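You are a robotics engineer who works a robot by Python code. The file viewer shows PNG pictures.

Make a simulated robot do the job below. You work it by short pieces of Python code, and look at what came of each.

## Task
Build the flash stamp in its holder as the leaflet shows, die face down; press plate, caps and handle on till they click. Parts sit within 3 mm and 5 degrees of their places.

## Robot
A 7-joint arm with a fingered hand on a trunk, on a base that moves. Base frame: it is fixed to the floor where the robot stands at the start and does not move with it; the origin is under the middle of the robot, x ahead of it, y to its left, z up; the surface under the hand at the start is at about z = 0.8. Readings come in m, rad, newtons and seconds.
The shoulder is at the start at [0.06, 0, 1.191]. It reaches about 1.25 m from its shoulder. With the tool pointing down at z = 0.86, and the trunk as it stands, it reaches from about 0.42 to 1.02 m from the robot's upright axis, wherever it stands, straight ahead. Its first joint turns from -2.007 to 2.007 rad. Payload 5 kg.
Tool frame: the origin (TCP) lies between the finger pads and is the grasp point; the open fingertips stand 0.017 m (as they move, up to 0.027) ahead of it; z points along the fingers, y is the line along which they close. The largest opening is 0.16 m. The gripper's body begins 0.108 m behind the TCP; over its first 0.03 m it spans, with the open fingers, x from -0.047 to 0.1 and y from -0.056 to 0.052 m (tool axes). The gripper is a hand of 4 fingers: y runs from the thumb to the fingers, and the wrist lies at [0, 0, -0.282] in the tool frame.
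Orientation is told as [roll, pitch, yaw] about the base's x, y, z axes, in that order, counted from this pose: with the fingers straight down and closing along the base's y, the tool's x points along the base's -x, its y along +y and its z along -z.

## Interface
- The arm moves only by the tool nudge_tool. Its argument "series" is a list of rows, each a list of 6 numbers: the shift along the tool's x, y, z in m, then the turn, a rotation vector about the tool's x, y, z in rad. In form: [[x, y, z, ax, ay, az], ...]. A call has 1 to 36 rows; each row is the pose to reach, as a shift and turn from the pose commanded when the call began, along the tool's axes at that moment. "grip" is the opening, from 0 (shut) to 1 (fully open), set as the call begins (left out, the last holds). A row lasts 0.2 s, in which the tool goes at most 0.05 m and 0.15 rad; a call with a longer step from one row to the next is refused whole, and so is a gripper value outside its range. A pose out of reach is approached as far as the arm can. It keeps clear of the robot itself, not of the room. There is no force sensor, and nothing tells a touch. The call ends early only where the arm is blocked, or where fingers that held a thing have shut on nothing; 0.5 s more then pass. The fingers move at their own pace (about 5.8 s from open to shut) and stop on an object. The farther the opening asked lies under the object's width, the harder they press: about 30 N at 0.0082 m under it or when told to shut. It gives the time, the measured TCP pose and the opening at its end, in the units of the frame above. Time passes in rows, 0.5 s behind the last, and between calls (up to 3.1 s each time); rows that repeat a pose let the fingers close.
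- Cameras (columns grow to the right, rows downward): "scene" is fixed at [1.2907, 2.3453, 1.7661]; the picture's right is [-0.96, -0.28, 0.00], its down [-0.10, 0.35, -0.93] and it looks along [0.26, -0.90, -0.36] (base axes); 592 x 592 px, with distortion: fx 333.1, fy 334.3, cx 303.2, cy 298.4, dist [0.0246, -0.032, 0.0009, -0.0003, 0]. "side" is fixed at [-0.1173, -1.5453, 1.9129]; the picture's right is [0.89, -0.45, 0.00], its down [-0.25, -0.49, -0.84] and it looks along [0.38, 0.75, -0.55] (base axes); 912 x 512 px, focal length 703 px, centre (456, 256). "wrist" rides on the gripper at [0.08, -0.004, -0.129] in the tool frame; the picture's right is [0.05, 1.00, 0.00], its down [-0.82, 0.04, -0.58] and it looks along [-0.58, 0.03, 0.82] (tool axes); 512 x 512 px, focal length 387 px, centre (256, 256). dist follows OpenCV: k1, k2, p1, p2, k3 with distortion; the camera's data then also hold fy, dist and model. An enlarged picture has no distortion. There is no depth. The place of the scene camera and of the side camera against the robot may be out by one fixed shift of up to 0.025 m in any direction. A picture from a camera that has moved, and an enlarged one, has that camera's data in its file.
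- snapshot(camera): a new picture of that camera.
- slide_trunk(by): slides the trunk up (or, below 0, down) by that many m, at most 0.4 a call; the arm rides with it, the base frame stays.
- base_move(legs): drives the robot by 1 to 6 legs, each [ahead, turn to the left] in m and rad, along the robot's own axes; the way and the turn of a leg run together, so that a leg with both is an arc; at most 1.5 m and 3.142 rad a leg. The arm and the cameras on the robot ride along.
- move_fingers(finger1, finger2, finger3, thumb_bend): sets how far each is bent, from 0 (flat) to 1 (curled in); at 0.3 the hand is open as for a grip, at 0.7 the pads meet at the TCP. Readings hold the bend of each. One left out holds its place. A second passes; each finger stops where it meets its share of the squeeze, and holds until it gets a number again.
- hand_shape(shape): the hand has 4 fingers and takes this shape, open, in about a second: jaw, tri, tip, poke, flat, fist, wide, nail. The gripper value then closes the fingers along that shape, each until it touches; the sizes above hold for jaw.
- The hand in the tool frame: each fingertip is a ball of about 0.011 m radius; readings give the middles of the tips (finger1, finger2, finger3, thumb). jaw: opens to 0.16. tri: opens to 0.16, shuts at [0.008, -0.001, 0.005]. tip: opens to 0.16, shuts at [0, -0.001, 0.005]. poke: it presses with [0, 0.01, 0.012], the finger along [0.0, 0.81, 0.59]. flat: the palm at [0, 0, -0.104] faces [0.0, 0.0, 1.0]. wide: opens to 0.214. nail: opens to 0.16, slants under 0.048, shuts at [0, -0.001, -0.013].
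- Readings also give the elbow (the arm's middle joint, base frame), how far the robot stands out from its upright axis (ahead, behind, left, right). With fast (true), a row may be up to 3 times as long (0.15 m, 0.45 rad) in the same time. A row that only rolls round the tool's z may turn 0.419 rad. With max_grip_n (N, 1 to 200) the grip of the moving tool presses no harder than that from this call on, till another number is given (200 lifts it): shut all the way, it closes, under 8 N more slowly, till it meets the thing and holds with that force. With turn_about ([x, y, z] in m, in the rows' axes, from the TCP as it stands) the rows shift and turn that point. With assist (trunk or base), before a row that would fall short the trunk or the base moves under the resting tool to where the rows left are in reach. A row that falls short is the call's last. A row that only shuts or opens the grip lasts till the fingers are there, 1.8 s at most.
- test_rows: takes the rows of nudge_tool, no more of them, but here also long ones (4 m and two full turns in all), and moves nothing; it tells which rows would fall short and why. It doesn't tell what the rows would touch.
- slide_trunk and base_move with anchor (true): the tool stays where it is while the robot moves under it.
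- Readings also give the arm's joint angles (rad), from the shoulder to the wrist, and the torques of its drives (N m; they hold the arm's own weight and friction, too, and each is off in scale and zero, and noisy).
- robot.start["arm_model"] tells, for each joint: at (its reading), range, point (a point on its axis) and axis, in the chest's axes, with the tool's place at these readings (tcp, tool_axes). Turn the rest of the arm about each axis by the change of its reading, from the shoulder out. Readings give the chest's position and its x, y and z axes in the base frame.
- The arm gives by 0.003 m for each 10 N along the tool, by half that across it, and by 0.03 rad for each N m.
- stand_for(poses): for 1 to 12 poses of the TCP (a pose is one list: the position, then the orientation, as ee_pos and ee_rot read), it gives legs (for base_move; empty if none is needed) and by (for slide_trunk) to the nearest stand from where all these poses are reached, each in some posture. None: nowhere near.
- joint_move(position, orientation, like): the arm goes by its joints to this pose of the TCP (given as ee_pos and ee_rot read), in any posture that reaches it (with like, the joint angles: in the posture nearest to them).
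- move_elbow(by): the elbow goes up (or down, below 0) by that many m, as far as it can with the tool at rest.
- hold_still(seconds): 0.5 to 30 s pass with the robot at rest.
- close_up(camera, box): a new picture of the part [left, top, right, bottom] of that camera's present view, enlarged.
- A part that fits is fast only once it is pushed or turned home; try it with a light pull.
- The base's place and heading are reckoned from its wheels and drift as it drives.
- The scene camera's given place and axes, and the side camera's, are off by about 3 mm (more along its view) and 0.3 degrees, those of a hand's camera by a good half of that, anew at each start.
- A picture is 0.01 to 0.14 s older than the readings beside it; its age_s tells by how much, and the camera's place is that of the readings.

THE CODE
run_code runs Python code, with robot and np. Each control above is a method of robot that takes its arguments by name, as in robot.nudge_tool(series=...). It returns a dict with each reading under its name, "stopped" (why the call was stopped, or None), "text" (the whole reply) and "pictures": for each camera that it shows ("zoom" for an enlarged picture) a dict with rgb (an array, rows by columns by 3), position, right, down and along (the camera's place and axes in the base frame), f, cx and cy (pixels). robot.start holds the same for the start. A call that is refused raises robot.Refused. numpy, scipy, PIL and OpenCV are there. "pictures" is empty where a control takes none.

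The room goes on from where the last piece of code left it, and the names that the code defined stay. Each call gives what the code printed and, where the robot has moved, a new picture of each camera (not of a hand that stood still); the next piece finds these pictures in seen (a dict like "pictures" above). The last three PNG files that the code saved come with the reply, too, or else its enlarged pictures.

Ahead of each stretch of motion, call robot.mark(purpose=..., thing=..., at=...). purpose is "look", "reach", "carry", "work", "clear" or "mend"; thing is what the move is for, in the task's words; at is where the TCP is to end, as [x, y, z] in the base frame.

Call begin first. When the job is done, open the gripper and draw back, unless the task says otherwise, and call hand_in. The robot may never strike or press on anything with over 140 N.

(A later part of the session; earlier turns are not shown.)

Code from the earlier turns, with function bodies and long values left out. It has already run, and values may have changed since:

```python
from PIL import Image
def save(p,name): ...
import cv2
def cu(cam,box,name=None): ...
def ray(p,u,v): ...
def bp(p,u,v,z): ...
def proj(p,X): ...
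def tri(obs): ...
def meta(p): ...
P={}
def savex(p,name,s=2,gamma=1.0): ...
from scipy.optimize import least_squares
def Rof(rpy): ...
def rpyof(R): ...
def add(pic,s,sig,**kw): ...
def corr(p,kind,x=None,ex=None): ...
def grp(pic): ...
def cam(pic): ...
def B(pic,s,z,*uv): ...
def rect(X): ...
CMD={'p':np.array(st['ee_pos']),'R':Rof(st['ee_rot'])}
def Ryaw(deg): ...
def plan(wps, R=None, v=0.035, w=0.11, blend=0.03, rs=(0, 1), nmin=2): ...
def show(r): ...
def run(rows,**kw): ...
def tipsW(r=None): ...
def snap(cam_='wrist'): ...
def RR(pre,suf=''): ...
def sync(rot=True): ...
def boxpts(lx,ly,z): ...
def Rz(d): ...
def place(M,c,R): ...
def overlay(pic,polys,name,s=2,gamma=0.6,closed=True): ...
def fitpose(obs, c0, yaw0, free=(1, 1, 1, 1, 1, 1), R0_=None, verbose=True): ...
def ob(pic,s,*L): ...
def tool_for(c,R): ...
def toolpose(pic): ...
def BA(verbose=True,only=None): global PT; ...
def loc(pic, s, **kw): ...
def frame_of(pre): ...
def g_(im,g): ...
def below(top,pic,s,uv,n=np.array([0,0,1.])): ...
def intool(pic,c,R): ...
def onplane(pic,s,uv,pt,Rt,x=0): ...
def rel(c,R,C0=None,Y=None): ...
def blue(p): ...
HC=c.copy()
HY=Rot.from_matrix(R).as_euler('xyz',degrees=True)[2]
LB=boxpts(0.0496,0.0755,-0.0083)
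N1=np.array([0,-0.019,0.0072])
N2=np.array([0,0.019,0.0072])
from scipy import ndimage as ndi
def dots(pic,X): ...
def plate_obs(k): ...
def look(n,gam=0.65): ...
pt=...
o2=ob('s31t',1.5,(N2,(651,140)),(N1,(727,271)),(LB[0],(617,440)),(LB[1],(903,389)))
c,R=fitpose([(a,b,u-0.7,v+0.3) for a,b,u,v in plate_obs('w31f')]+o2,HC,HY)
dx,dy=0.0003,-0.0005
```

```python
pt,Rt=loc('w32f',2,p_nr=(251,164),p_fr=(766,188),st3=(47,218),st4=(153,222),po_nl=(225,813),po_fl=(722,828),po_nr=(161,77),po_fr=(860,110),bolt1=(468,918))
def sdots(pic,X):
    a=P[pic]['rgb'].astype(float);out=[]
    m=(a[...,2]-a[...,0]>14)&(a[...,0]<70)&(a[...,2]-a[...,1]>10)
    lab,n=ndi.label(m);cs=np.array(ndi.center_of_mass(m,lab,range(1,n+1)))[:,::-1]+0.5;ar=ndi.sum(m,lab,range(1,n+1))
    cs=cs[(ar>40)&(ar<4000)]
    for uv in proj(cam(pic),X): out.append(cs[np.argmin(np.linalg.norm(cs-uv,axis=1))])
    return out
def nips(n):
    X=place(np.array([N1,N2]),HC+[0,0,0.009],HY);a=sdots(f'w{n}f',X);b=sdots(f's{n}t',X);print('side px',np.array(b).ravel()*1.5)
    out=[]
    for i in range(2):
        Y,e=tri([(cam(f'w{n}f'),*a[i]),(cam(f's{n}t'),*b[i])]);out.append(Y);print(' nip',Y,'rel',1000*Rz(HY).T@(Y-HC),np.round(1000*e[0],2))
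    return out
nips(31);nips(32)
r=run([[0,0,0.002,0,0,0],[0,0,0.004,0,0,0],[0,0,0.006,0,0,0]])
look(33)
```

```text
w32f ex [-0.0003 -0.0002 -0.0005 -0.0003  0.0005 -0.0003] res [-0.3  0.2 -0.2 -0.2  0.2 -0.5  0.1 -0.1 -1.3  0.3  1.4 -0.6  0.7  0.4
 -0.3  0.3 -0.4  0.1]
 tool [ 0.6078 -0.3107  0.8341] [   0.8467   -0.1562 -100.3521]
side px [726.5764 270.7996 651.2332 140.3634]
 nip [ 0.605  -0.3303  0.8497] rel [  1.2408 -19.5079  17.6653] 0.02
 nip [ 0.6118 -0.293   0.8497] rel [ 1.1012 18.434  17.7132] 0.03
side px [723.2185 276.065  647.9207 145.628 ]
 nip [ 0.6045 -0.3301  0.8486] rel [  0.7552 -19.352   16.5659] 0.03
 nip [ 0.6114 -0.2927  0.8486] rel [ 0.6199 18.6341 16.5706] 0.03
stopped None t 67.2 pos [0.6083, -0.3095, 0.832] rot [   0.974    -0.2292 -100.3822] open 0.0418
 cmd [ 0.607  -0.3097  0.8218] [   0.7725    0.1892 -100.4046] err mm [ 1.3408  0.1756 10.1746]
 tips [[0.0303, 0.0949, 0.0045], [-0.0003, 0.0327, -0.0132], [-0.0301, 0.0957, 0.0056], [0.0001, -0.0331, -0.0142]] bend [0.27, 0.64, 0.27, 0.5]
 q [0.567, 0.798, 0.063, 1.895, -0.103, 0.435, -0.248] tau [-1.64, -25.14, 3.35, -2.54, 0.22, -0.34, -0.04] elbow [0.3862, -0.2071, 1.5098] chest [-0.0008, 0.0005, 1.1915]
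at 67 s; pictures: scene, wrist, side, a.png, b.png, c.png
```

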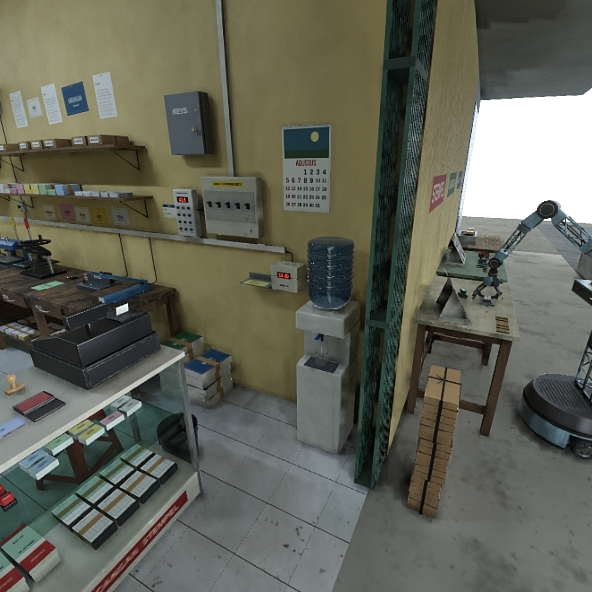

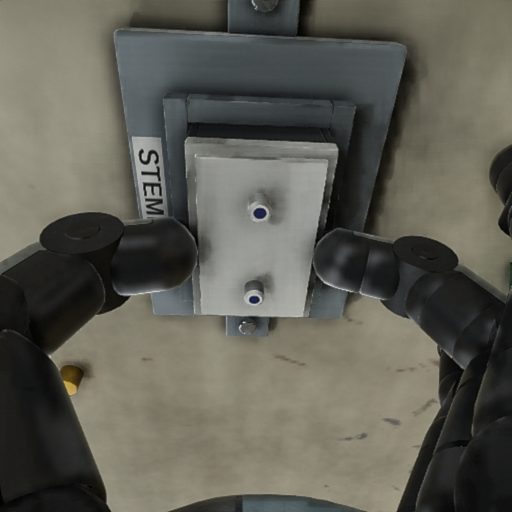

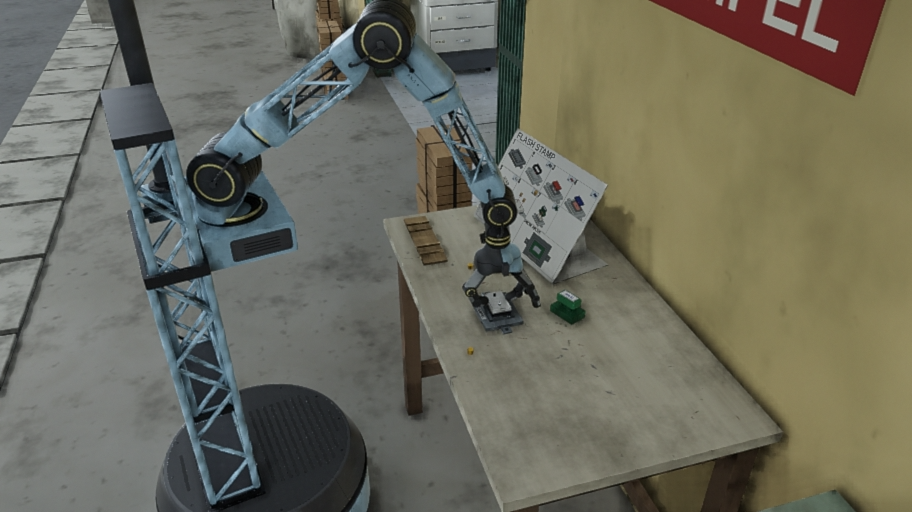

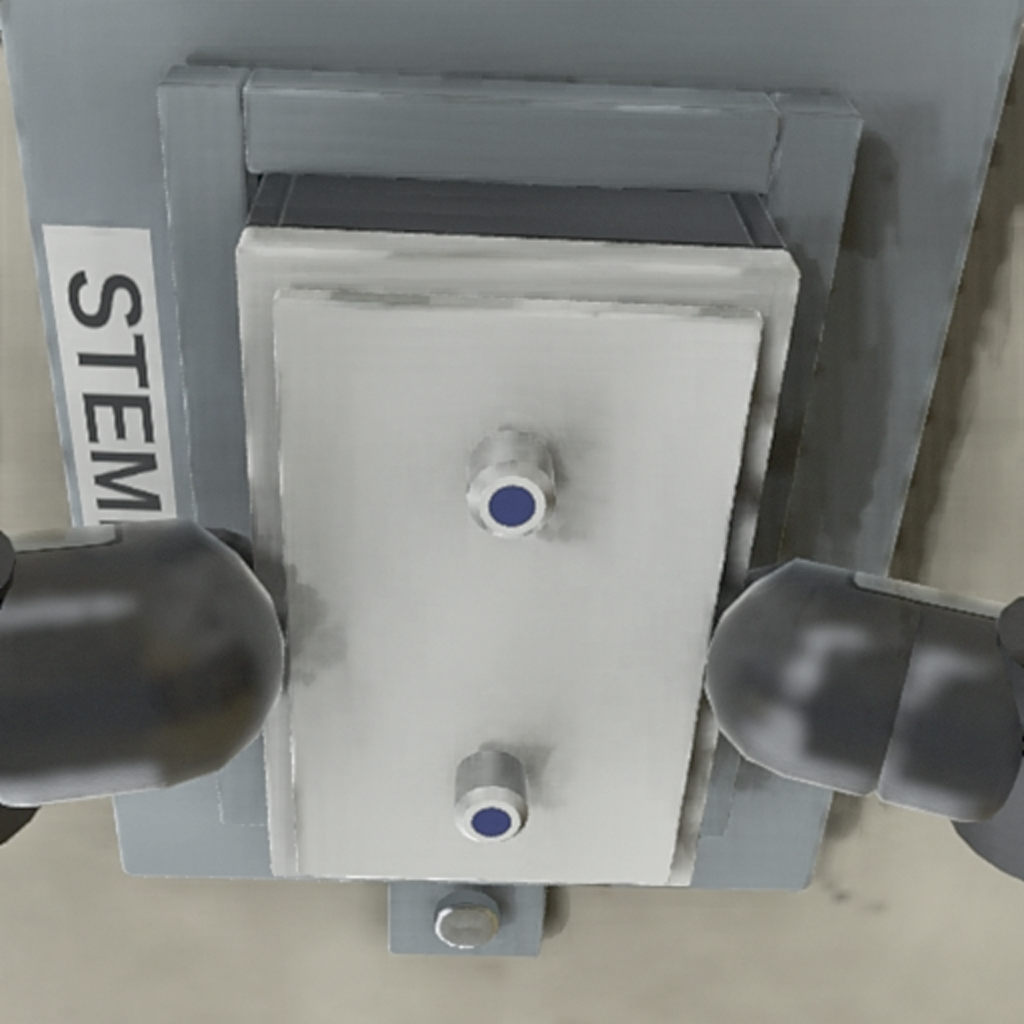

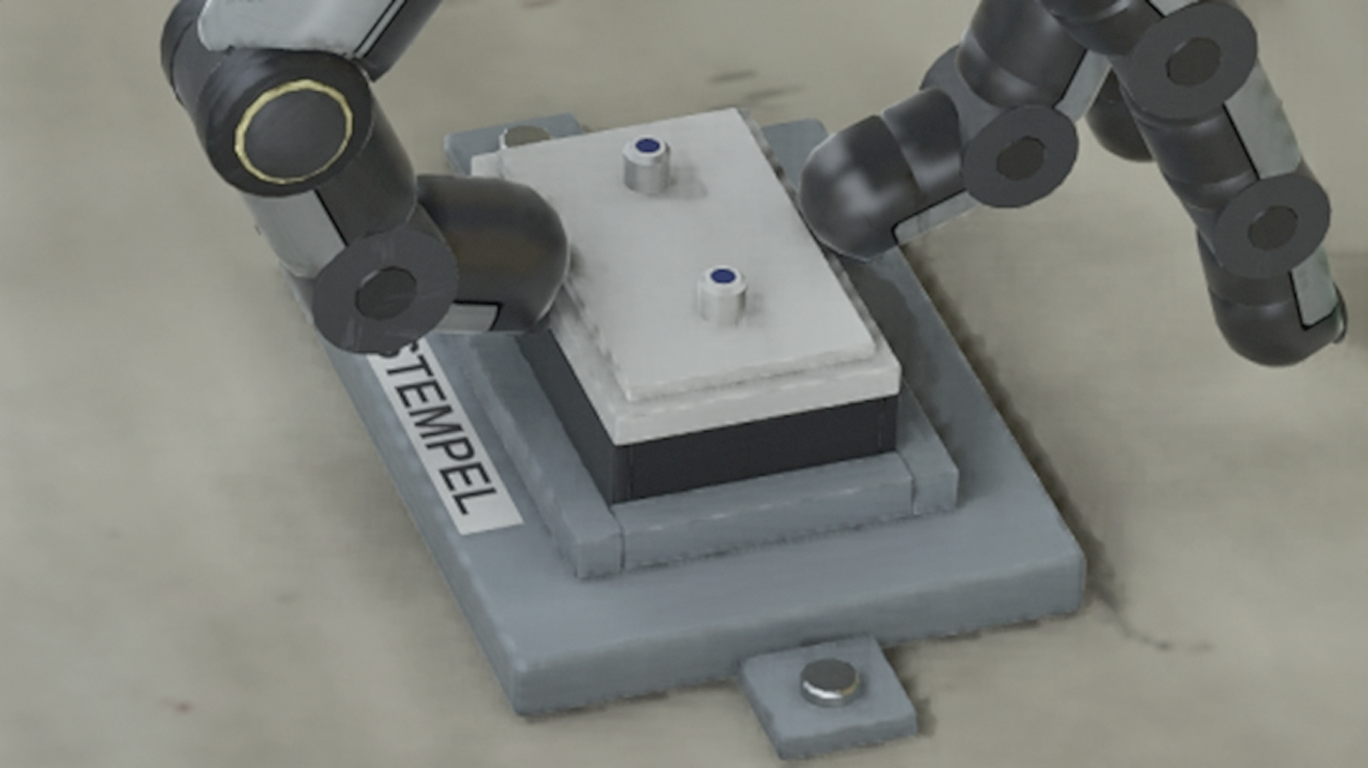

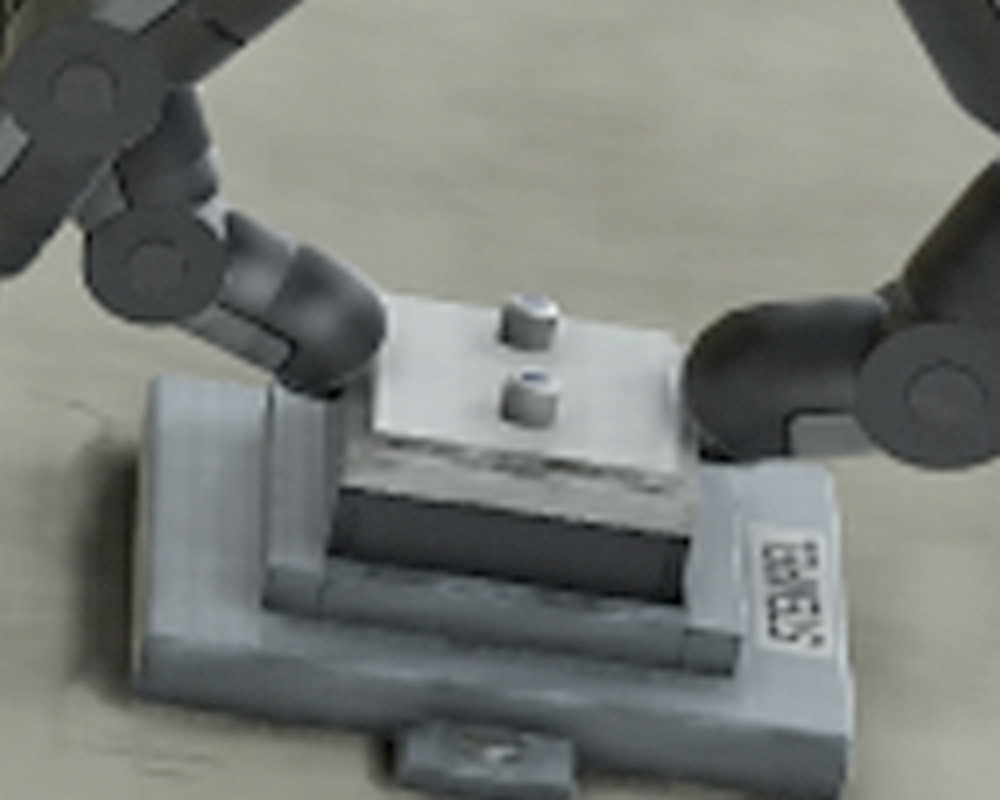

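```python
P['s33n']=cu('side',[480,305,520,327])
robot.mark(purpose='work',thing='plate',at=[0.6075,-0.3103,0.8375])
r=run([[-0.0003,0.0002,-0.005,0,0,0],[-0.0005,0.0003,-0.010,0,0,0],[-0.0005,0.0003,-0.0135,0,0,0],[-0.0005,0.0003,-0.0157,0,0,0]],max_grip_n=12)
look(34)
P['s34n']=cu('side',[480,305,520,327])
savex(np.vstack([P['s33n']['rgb'],P['s34n']['rgb']]),'b.png',1.2,0.5)
```

```text
stopped None t 68.3 pos [0.6074, -0.3085, 0.8385] rot [   0.8594    0.1146 -100.4395] open 0.0398
 cmd [ 0.6069 -0.3102  0.8375] [   0.7725    0.1892 -100.4046] err mm [0.4536 1.7343 0.9737]
 tips [[0.0303, 0.0949, 0.0045], [-0.0004, 0.0315, -0.0126], [-0.0298, 0.0945, 0.0048], [0.0002, -0.0336, -0.0144]] bend [0.27, 0.64, 0.27, 0.5]
 q [0.574, 0.785, 0.072, 1.899, -0.098, 0.449, -0.255] tau [0.2, -39.48, 3.31, -7.45, 0.17, 0.15, -0.1] elbow [0.3828, -0.2058, 1.5163] chest [-0.0004, -0.0001, 1.1901]
at 68 s; pictures: scene, wrist, side, a.png, c.png, b.png
```

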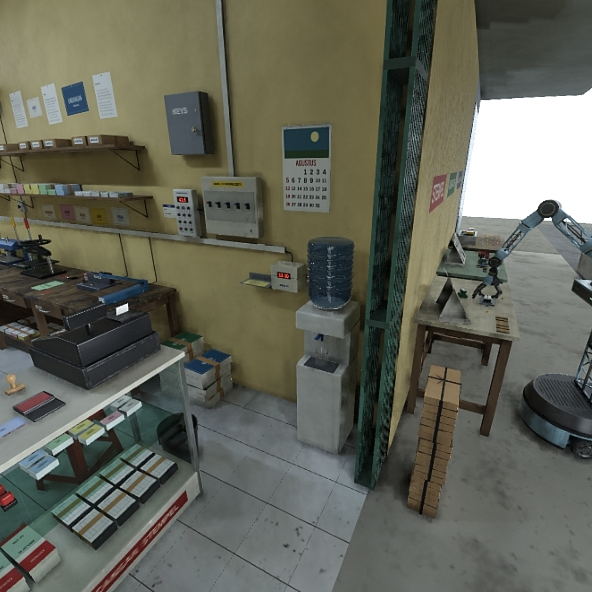

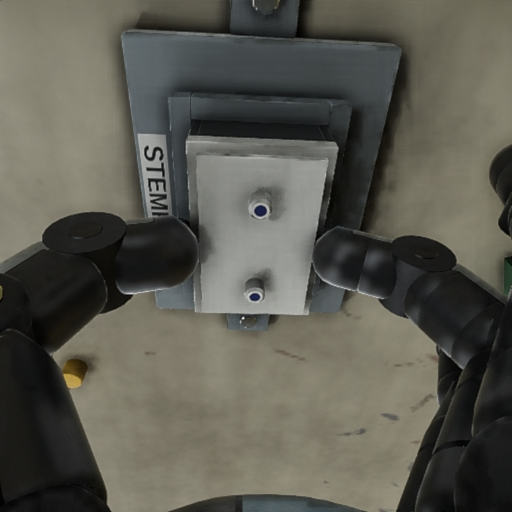

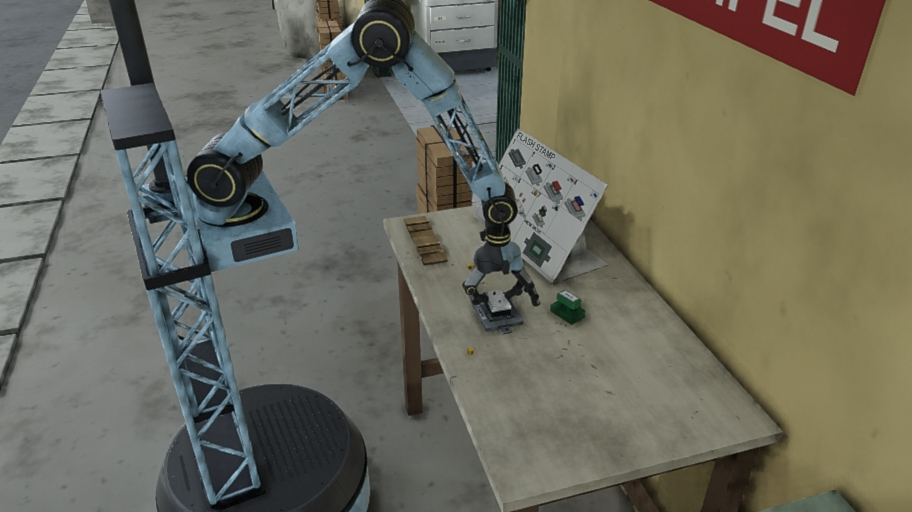

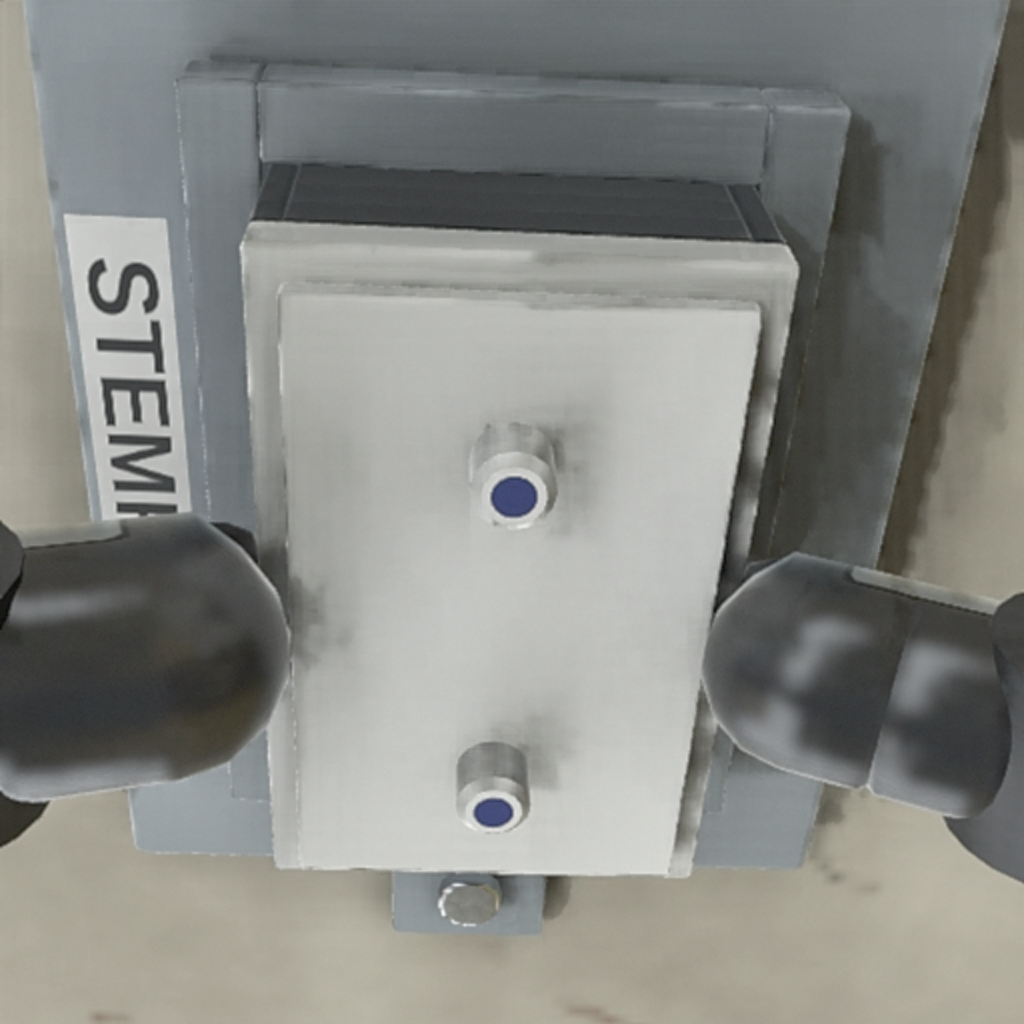

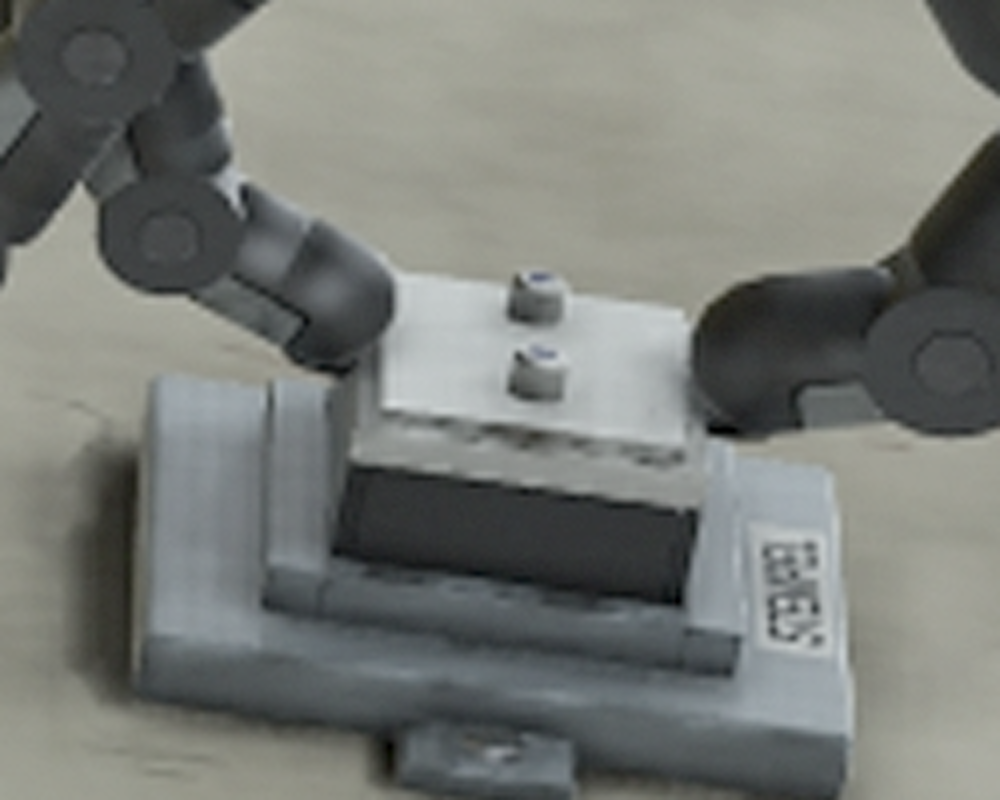

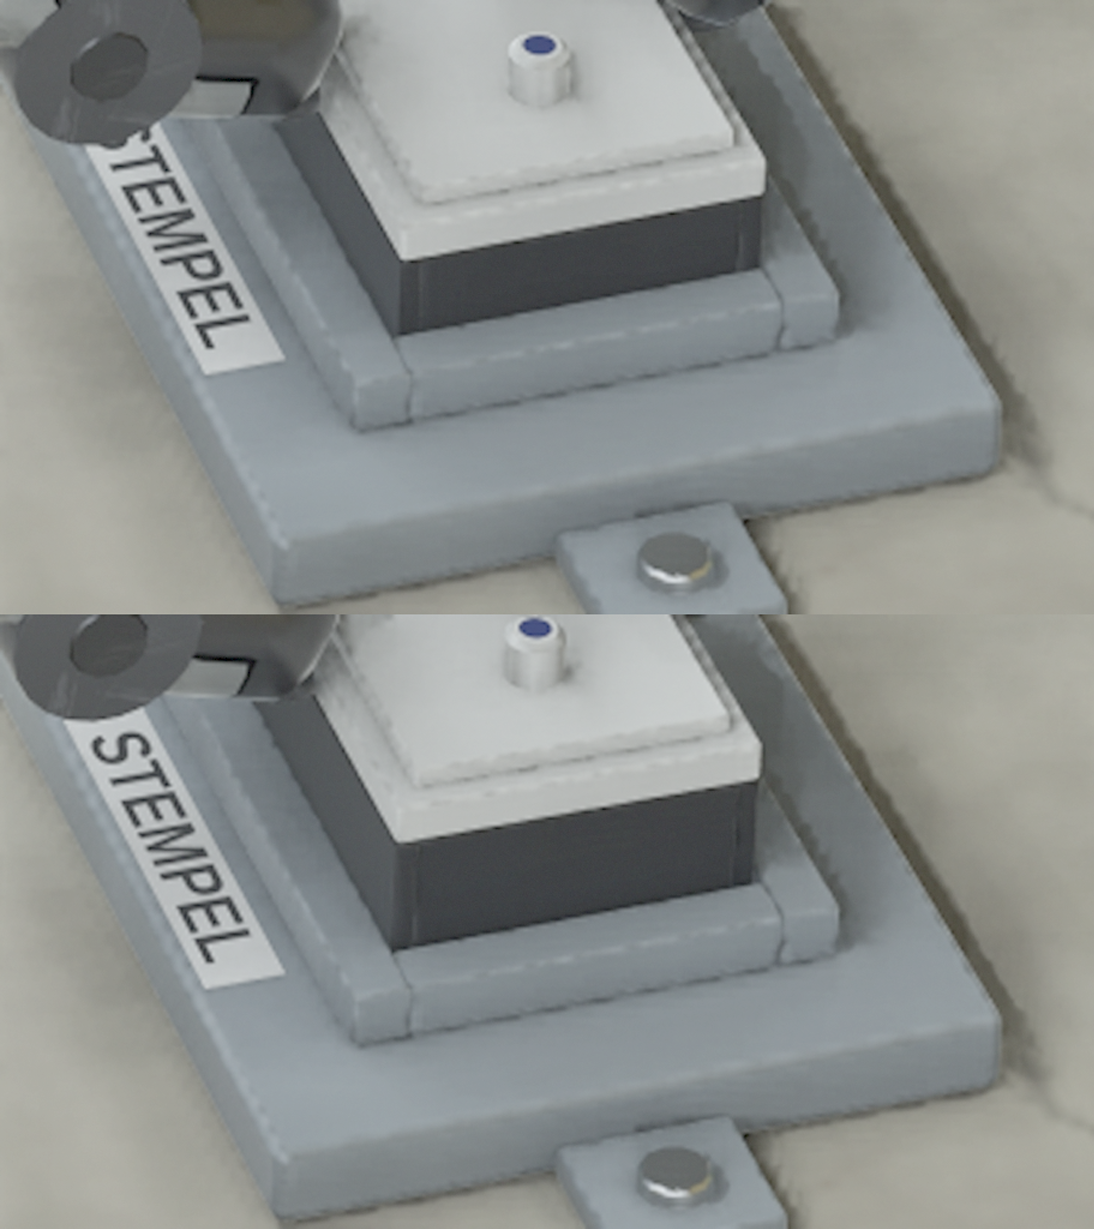

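```python
robot.mark(purpose='carry',thing='plate',at=[0.6073,-0.3103,0.8335])
r=run([[0,0.0001,0.0025,0,0,0],[0,0.0001,0.0048,0,0,0]])
robot.mark(purpose='clear',thing='plate',at=(CMD['p']+[0,0,0.04]).tolist())
r=run([[0,0,0,0,0,0],[0,0,-0.0004,0,0,0],[0,0,-0.001,0,0,0],[0,0,-0.004,0,0,0],[0,0,-0.015,0,0,0],[0,0,-0.03,0,0,0],[0,0,-0.04,0,0,0]],grip=0.048/0.16)
P['w35f']=cu('wrist',[120,35,400,315]); savex(P['w35f'],'a.png',2,0.65)
P['s35t']=cu('side',[452,284,542,335]); savex(P['s35t'],'b.png',1.5,0.65)
```

```text
stopped None t 68.9 pos [0.6082, -0.3096, 0.8341] rot [   0.8594    0.1146 -100.4395] open 0.0395
 cmd [ 0.6071 -0.3102  0.8327] [   0.7725    0.1892 -100.4046] err mm [1.0888 0.6485 1.3719]
 tips [[0.0303, 0.0949, 0.0045], [-0.0004, 0.0315, -0.0126], [-0.0298, 0.0945, 0.0048], [-0.0002, -0.0335, -0.0126]] bend [0.27, 0.64, 0.27, 0.5]
 q [0.574, 0.794, 0.072, 1.895, -0.099, 0.443, -0.255] tau [-2.06, -39.1, 3.62, -6.98, 0.17, 0.03, -0.04] elbow [0.3865, -0.2092, 1.511] chest [-0.0006, -0.0002, 1.1902]
stopped None t 71.6 pos [0.6099, -0.3116, 0.873] rot [   0.8594    0.1146 -100.4395] open 0.0488
 cmd [ 0.6066 -0.3103  0.8727] [   0.7725    0.1892 -100.4046] err mm [ 3.3431 -1.319   0.2757]
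 tips [[0.0305, 0.1248, -0.0148], [0.0008, 0.0353, -0.0111], [-0.0298, 0.1248, -0.015], [-0.0002, -0.0363, -0.0133]] bend [0.01, 0.62, 0.01, 0.46]
 q [0.581, 0.73, 0.079, 1.904, -0.093, 0.499, -0.262] tau [-0.36, -38.45, 2.85, -7.63, 0.22, 0.34, -0.1] elbow [0.3696, -0.1965, 1.5339] chest [-0.0004, -0.0002, 1.1901]
at 72 s; pictures: scene, wrist, side, a.png, b.png
```

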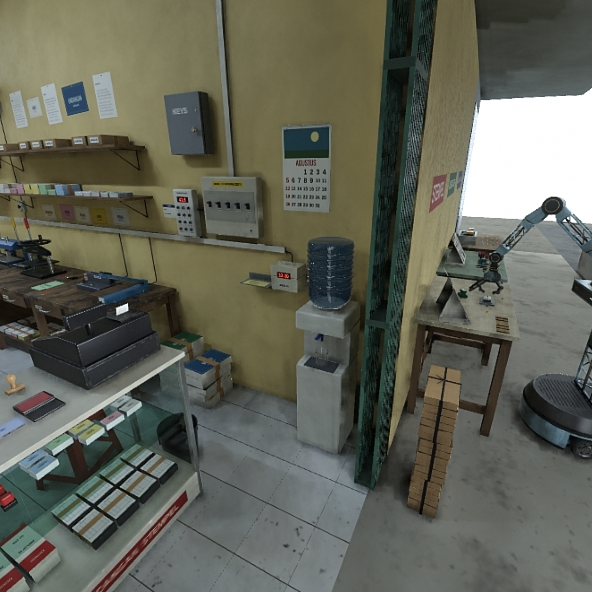

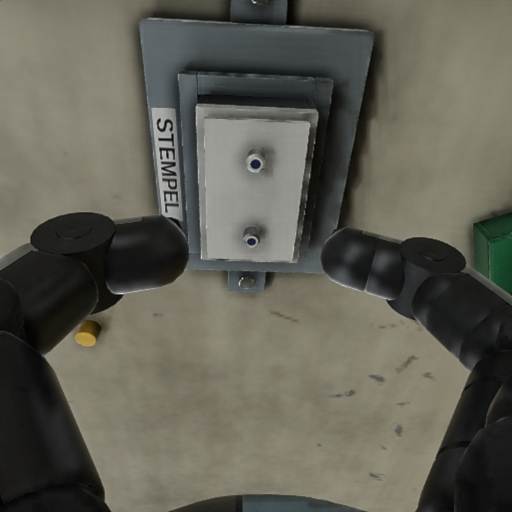

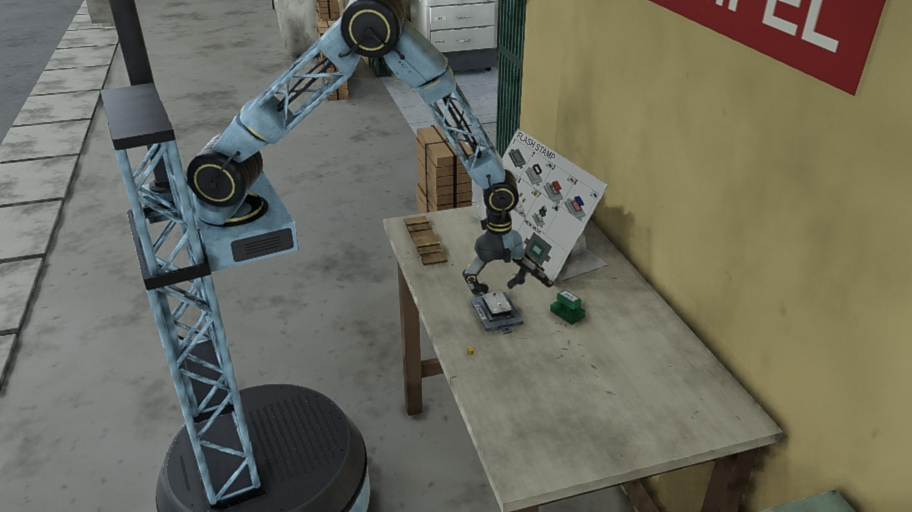

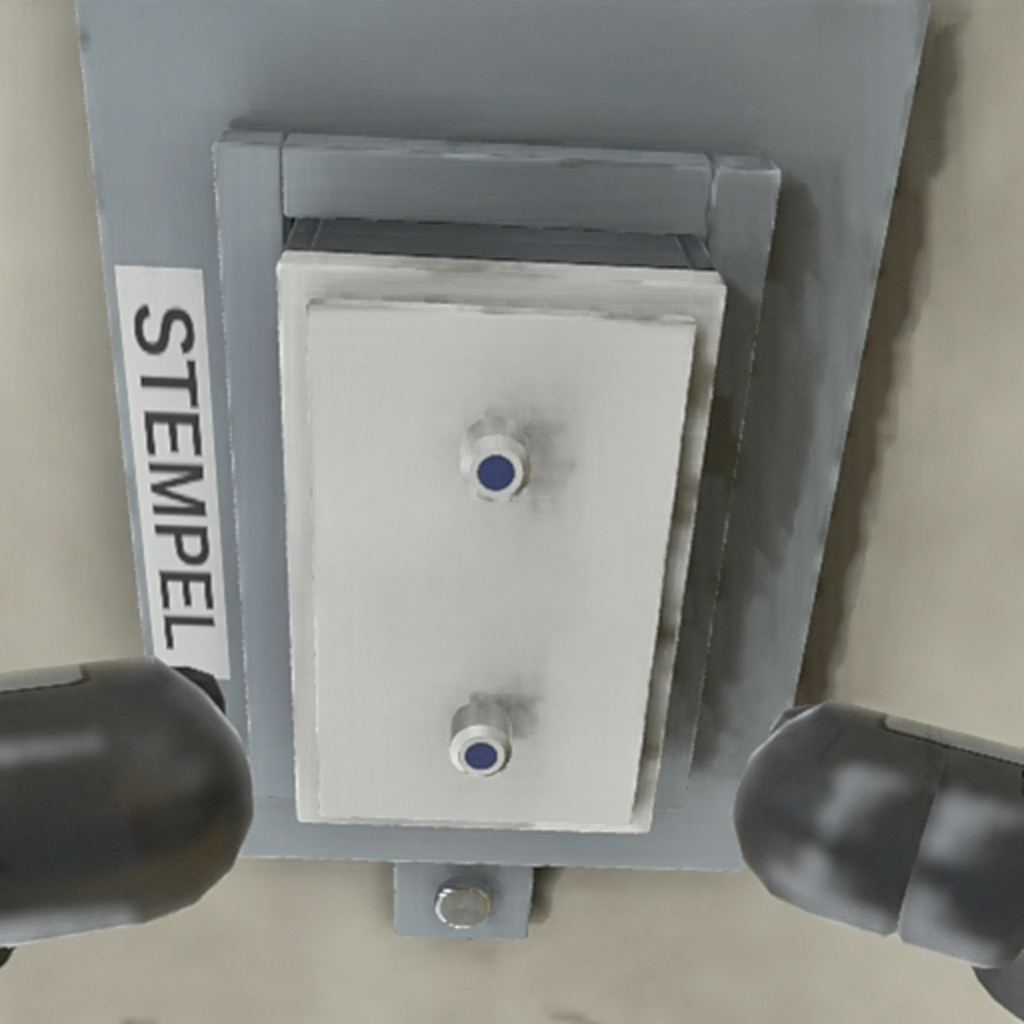

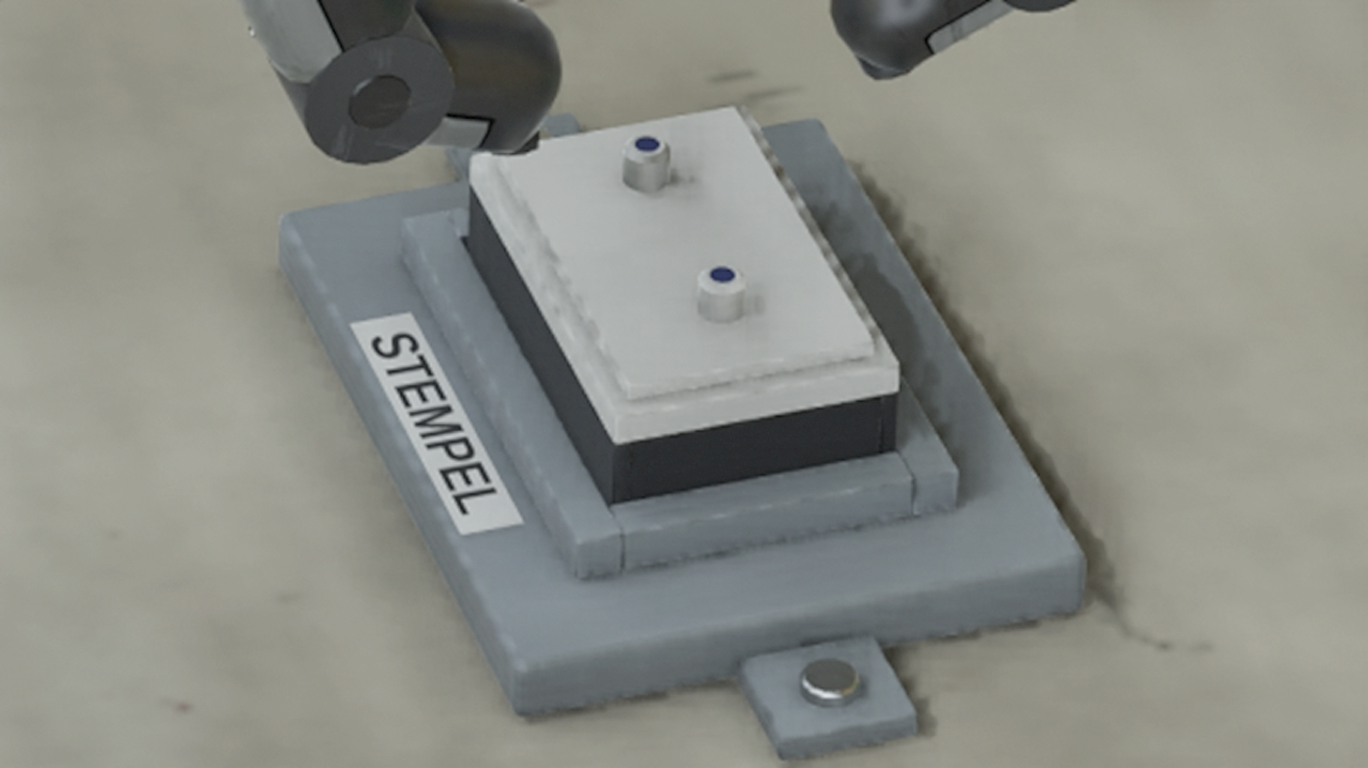

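```python
pt,Rt=loc('w35f',2,p_nr=(284,215),p_fr=(704,235),st3=(114,265),st4=(202,269),st2=(230,679),po_fl=(686,809),po_nr=(212,143),po_fr=(782,170),bolt1=(463,908))
NP=nips(35)
print(PT['cap1'],PT['cap2'])
CMD['p']=(pt+CMD['p']+[0.001,0.0005,0.001])/2
tgt=PT['cap1']+[0,0,0.003]
RC=Rof(np.radians([6,0,-120]))
robot.mark(purpose='reach',thing='cap',at=(PT['cap1']-[0,0,0.0043]).tolist())
r=run(plan([tgt+[0,0,0.062],tgt],RC,v=0.03,blend=0.07,rs=(0.0,0.75)),grip=0.018/0.16)
P['w36c']=cu('wrist',[200,180,320,300]); savex(P['w36c'],'a.png',2,0.55)
P['s36c']=cu('side',[440,329,500,363]); savex(P['s36c'],'b.png',1.5,0.55)
P['c36c']=cu('scene',[482,278,522,318]); savex(P['c36c']['rgb'][170:370,170:420],'c.png',4,0.6)
```

```text
w35f ex [-0.0003 -0.0015  0.0005 -0.0009  0.0006 -0.0003] res [-0.2  0.4  1.   0.1 -0.1 -0.  -0.4  0.1 -0.3  0.3 -0.4 -0.1  0.5 -0.2
 -0.6 -0.1  0.4 -0.2]
 tool [ 0.6085 -0.3113  0.872 ] [   0.8581    0.1191 -100.4134]
side px [722.2727 274.7273 647.2378 144.628 ]
 nip [ 0.6045 -0.3297  0.8486] rel [  0.6753 -18.9647  16.5671] 0.02
 nip [ 0.6114 -0.2924  0.8485] rel [ 0.5705 18.9868 16.5315] 0.02
[ 0.4766 -0.4173  0.812 ] [ 0.6433 -0.1024  0.812 ]
stopped None t 74.0 pos [0.4751, -0.4173, 0.8149] rot [   6.0161    0.1146 -120.092 ] open 0.0169
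 cmd [ 0.4766 -0.4173  0.815 ] [   6.    0. -120.] err mm [-1.5096 -0.0375 -0.065 ]
 tips [[0.0305, 0.1248, -0.0148], [0.0005, 0.0198, -0.0123], [-0.0298, 0.1248, -0.015], [0.0003, -0.0225, -0.0139]] bend [0.02, 0.71, 0.01, 0.56]
 q [0.841, 0.77, 0.047, 2.061, -0.003, 0.211, -0.283] tau [-0.24, -37.4, 2.77, -5.11, 0.08, -0.04, 0.0] elbow [0.3132, -0.2829, 1.5182] chest [-0.0006, -0.0002, 1.1902]
at 74 s; pictures: scene, wrist, side, a.png, b.png, c.png
```

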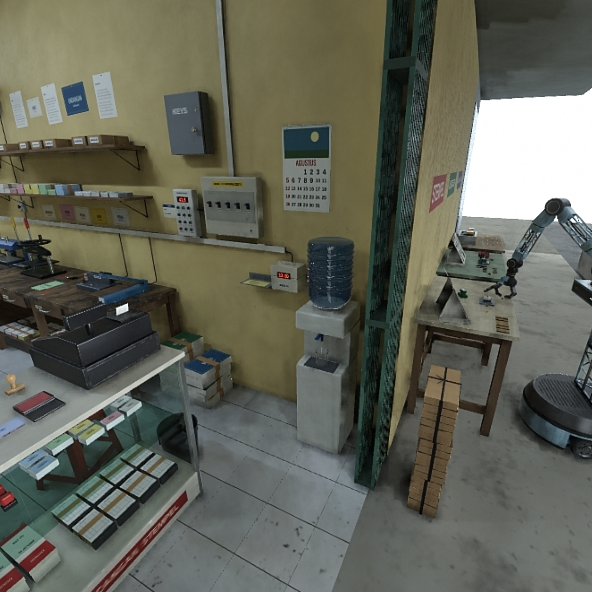

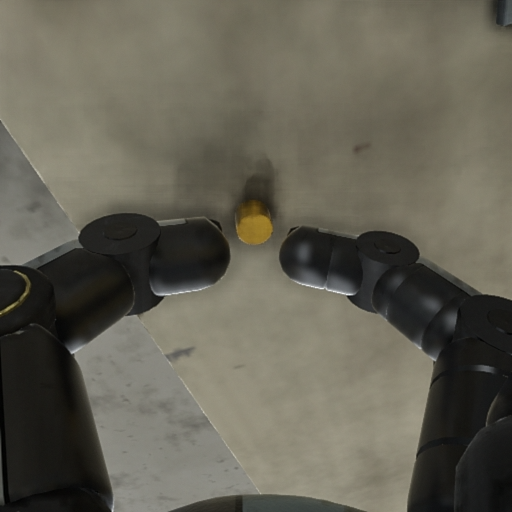

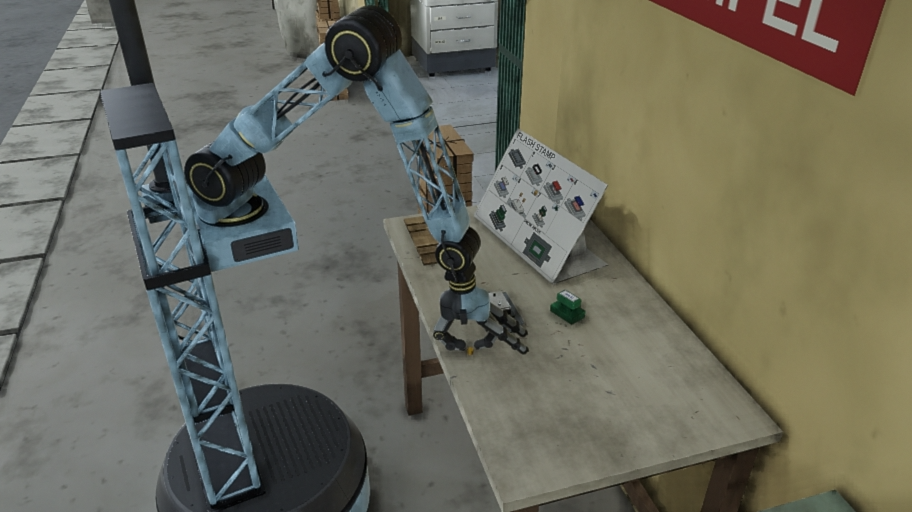

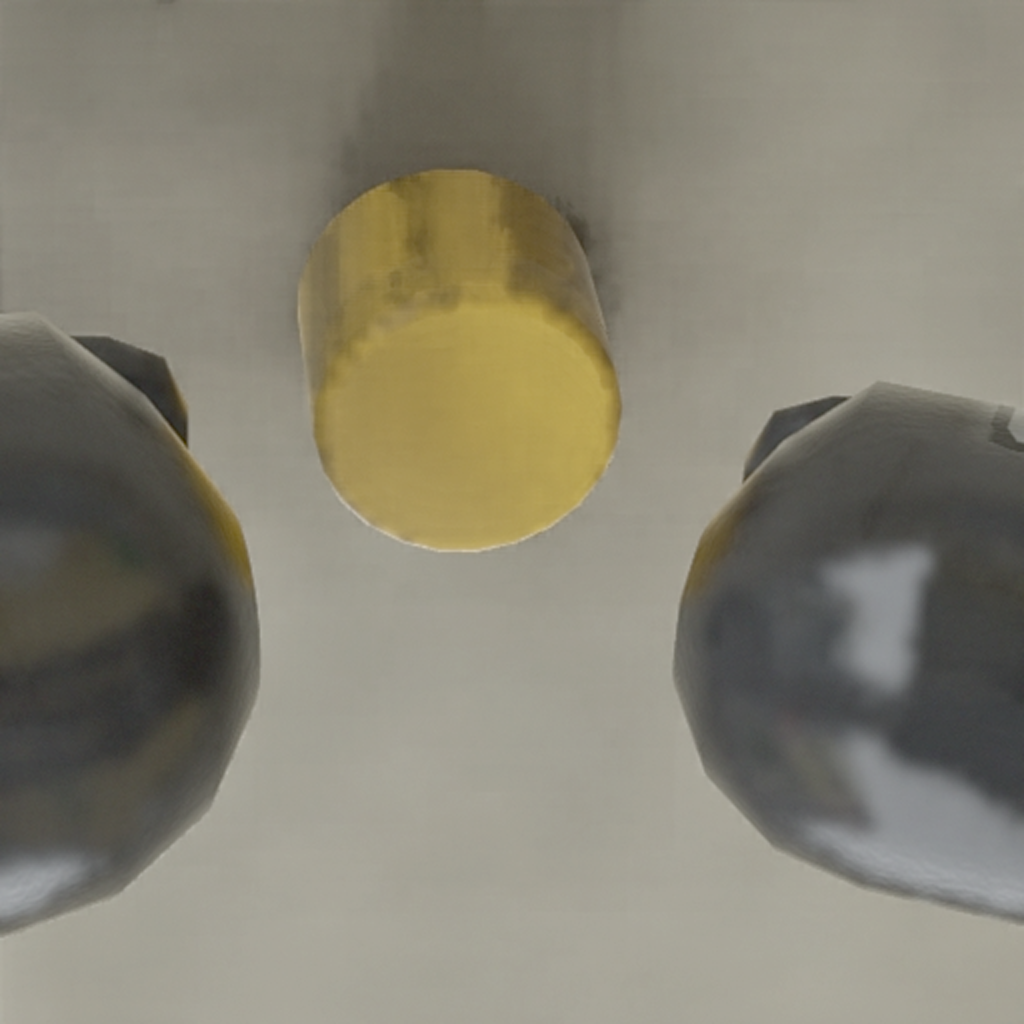

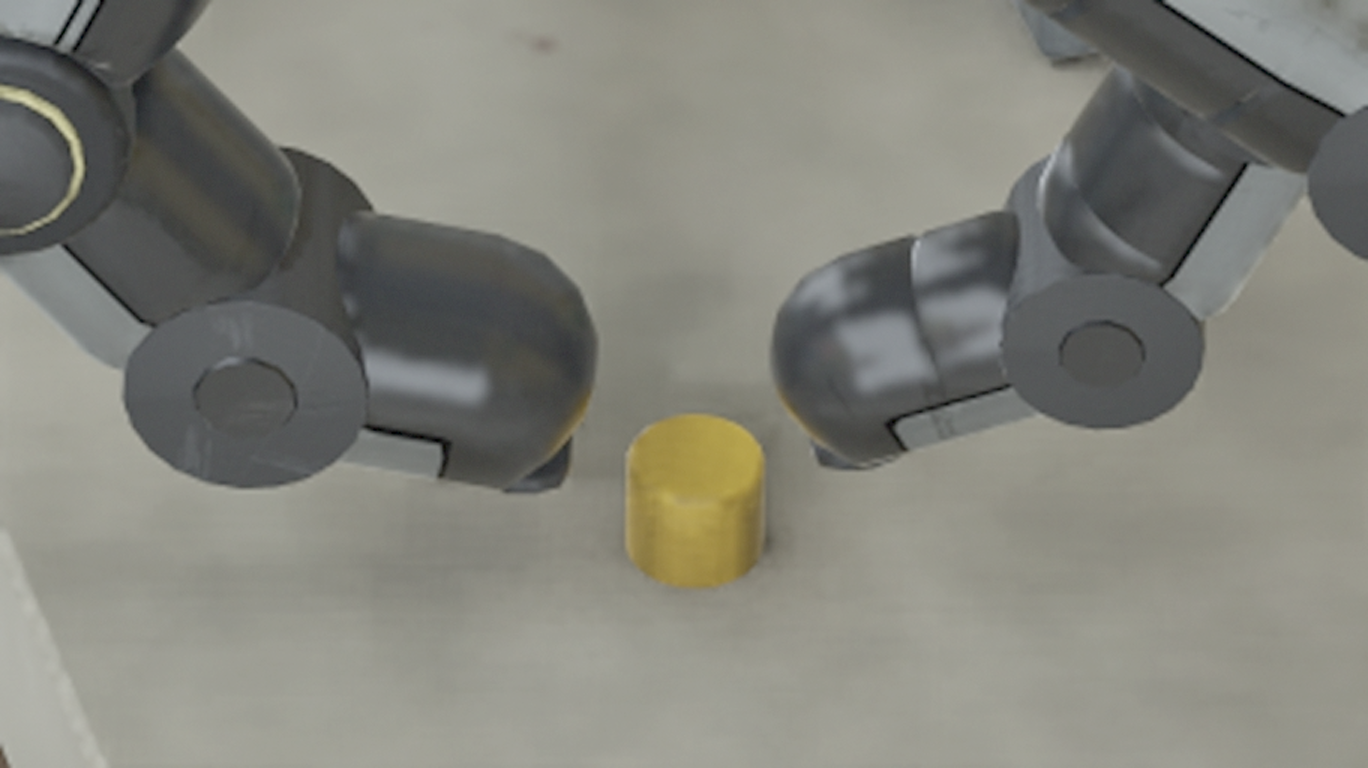

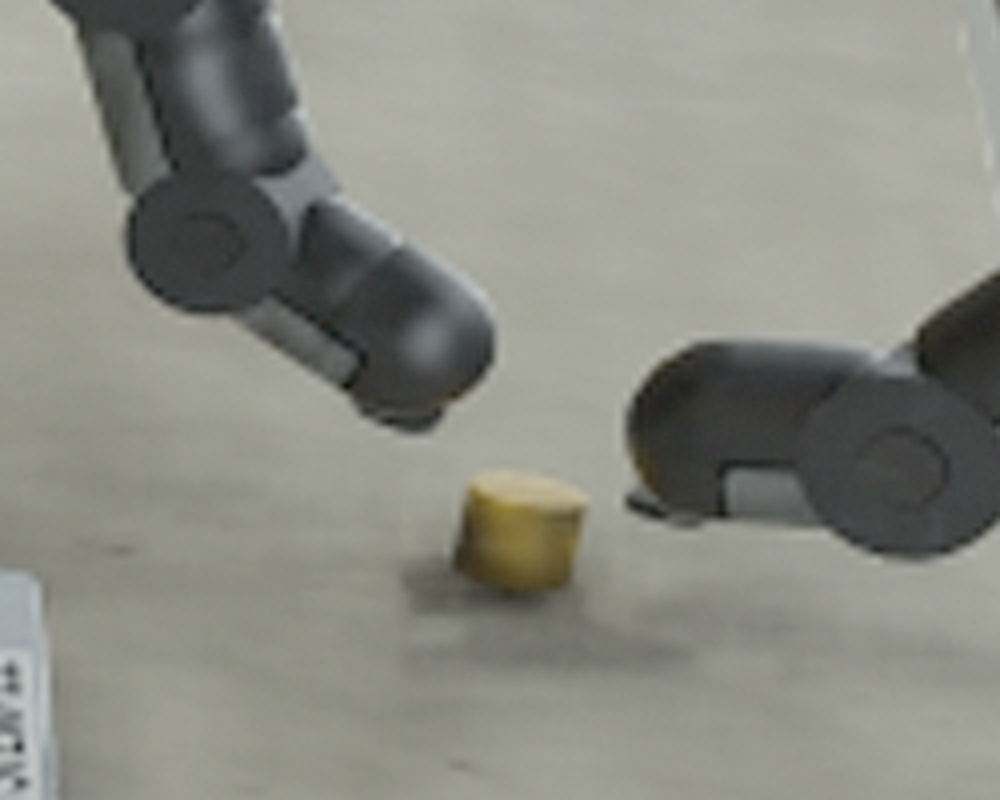

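```python
from scipy.spatial import ConvexHull
def yedge(pic,near=None,dark=42):
    a=P[pic]['rgb'].astype(float);s=(a[...,0]-a[...,2])/(a[...,0]+a[...,2]+12)
    m=(s>0.30)&(a[...,0]>45)
    m=ndi.binary_opening(m,iterations=2);lab,n=ndi.label(m);ar=ndi.sum(m,lab,range(1,n+1))
    if near is None: k=np.argmax(ar)+1
    else:
        cs=np.array(ndi.center_of_mass(m,lab,range(1,n+1)))[:,::-1];dd=np.linalg.norm(cs-proj(cam(pic),near)[0],axis=1)+1e4*(ar<200);k=np.argmin(dd)+1
    m=ndi.binary_fill_holes(lab==k)
    ct=max(cv2.findContours(m.astype(np.uint8),cv2.RETR_EXTERNAL,cv2.CHAIN_APPROX_NONE)[0],key=len)[:,0].astype(float)
    cen=ct.mean(0);nn=(ct-cen)/np.linalg.norm(ct-cen,axis=1)[:,None]
    out=np.clip(np.round(ct+nn*4).astype(int),0,[a.shape[1]-1,a.shape[0]-1]);keep=a[out[:,1],out[:,0],2]>dark
    return (ct+0.5+0.5*nn)[keep]
TH=np.linspace(0,2*np.pi,48,endpoint=False)
def cyl(top,ax,r,hh):
    ax=ax/np.linalg.norm(ax);u=np.cross([0,1,0],ax);u/=np.linalg.norm(u);v=np.cross(ax,u)
    c=top+r*(np.outer(np.cos(TH),u)+np.outer(np.sin(TH),v));return c,c-ax*hh
def sil(cm,E,top,ax,r,hh):
    uv=proj(cm,np.vstack(cyl(top,ax,r,hh)));eq=ConvexHull(uv).equations;return (E@eq[:,:2].T+eq[:,2]).max(1)
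Es=yedge('s36c');Ew=yedge('w36c');cs_,cw_=cam('s36c'),cam('w36c');Z=np.array([0,0,1.])
so=least_squares(lambda x:sil(cs_,Es,np.array([x[0],x[1],0.8012+x[3]]),Z,x[2],x[3]),[0.4766,-0.4173,0.0073,0.011],x_scale=0.001,loss='soft_l1');print(so.x,np.std(so.fun))
CR,CH=so.x[2:];ctop=np.array([so.x[0],so.x[1],0.8012+CH])
so=least_squares(lambda x:sil(cw_,Ew,x[:3],Z,CR,x[3]),np.r_[ctop,CH],x_scale=0.001,loss='soft_l1');print(so.x,np.std(so.fun))
pt,Rt=toolpose('w36c');print('by size',1000*Rt.T@(so.x[:3]-pt),'by readings',1000*Rt.T@(ctop-pt))
# ball middles in the wrist picture and the side picture; shift of the hand so that both agree with the cap
bT=onplane('w36c',2,(-17,652),pt,Rt)/1000;bF=onplane('w36c',2,(928,660),pt,Rt)/1000;print(bT,bF)
uvw=proj(cw_,so.x[:3])[0]
def rs(e):
    q=dict(cw_);q['position']=cw_['position']+e
    return np.r_[proj(q,ctop)[0]-uvw,(proj(cs_,pt+e+np.array([Rt@[0,-0.0215,-0.0137],Rt@[0,0.0197,-0.0122]]))-np.array([[481,352],[875,353]])/1.5).ravel()]
s2=least_squares(rs,np.zeros(3),x_scale=0.001);print(s2.x,s2.fun,'cap top in tool',1000*Rt.T@(ctop-pt-s2.x))
```

```text
[ 0.4761 -0.418   0.0071  0.0117] 0.5441515662529655
[ 0.4767 -0.416   0.8124  0.0119] 1.182542660415047
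by size [ 0.2234 -0.2094  3.0972] by readings [-1.8486  0.3842  2.6064]
[ 0.     -0.0204 -0.0165] [ 0.      0.0193 -0.0142]
[-0.0006 -0.0026 -0.0003] [-1.0805  0.0606 -1.3401  3.0574 -0.4866 -2.8919] cap top in tool [ 0.7458 -0.3332  2.2193]
at 74 s; pictures: none, as the robot has not moved
```

```python
CMD['p']=ctop-Rt@[0.0004,-0.0003,0.0027]
d=np.array([0.0003,0.0002,0.007,0,0,0])
r=run([d*0.55,d])
P['w37c']=cu('wrist',[200,180,320,300]); savex(P['w37c'],'a.png',2,0.55)
P['s37c']=cu('side',[440,329,500,363]); savex(P['s37c'],'b.png',1.5,0.55)
P['c37c']=cu('scene',[482,278,522,318]); savex(P['c37c']['rgb'][170:370,170:420],'c.png',4,0.6)
CH=0.0118
def capsize(pic,c0):
    Ew=yedge(pic,c0);cw_=cam(pic);so=least_squares(lambda x:sil(cw_,Ew,x,Z,CR,CH),c0,x_scale=0.001,loss='soft_l1')
    pt,Rt=toolpose(pic);v=Rt.T@(so.x-pt);print('by size',1000*v,'by readings',1000*Rt.T@(c0-pt));return v
capsize('w37c',ctop)
```

```text
stopped None t 74.9 pos [0.4774, -0.4178, 0.8096] rot [   6.0161    0.1146 -119.9774] open 0.0169
 cmd [ 0.4769 -0.4186  0.8087] [   6.    0. -120.] err mm [0.5445 0.7841 0.8768]
 tips [[0.0305, 0.1248, -0.0148], [0.0005, 0.0198, -0.0123], [-0.0298, 0.1248, -0.015], [0.0003, -0.0225, -0.0139]] bend [0.02, 0.71, 0.01, 0.56]
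 q [0.84, 0.782, 0.045, 2.054, -0.005, 0.206, -0.281] tau [-0.59, -36.94, 2.33, -5.0, 0.08, -0.05, -0.08] elbow [0.3142, -0.2828, 1.5151] chest [-0.0005, -0.0001, 1.1902]
by size [ 0.2533 -1.2912 -2.8489] by readings [-0.3287 -0.1225 -3.4406]
at 75 s; pictures: scene, wrist, side, a.png, b.png, c.png
```

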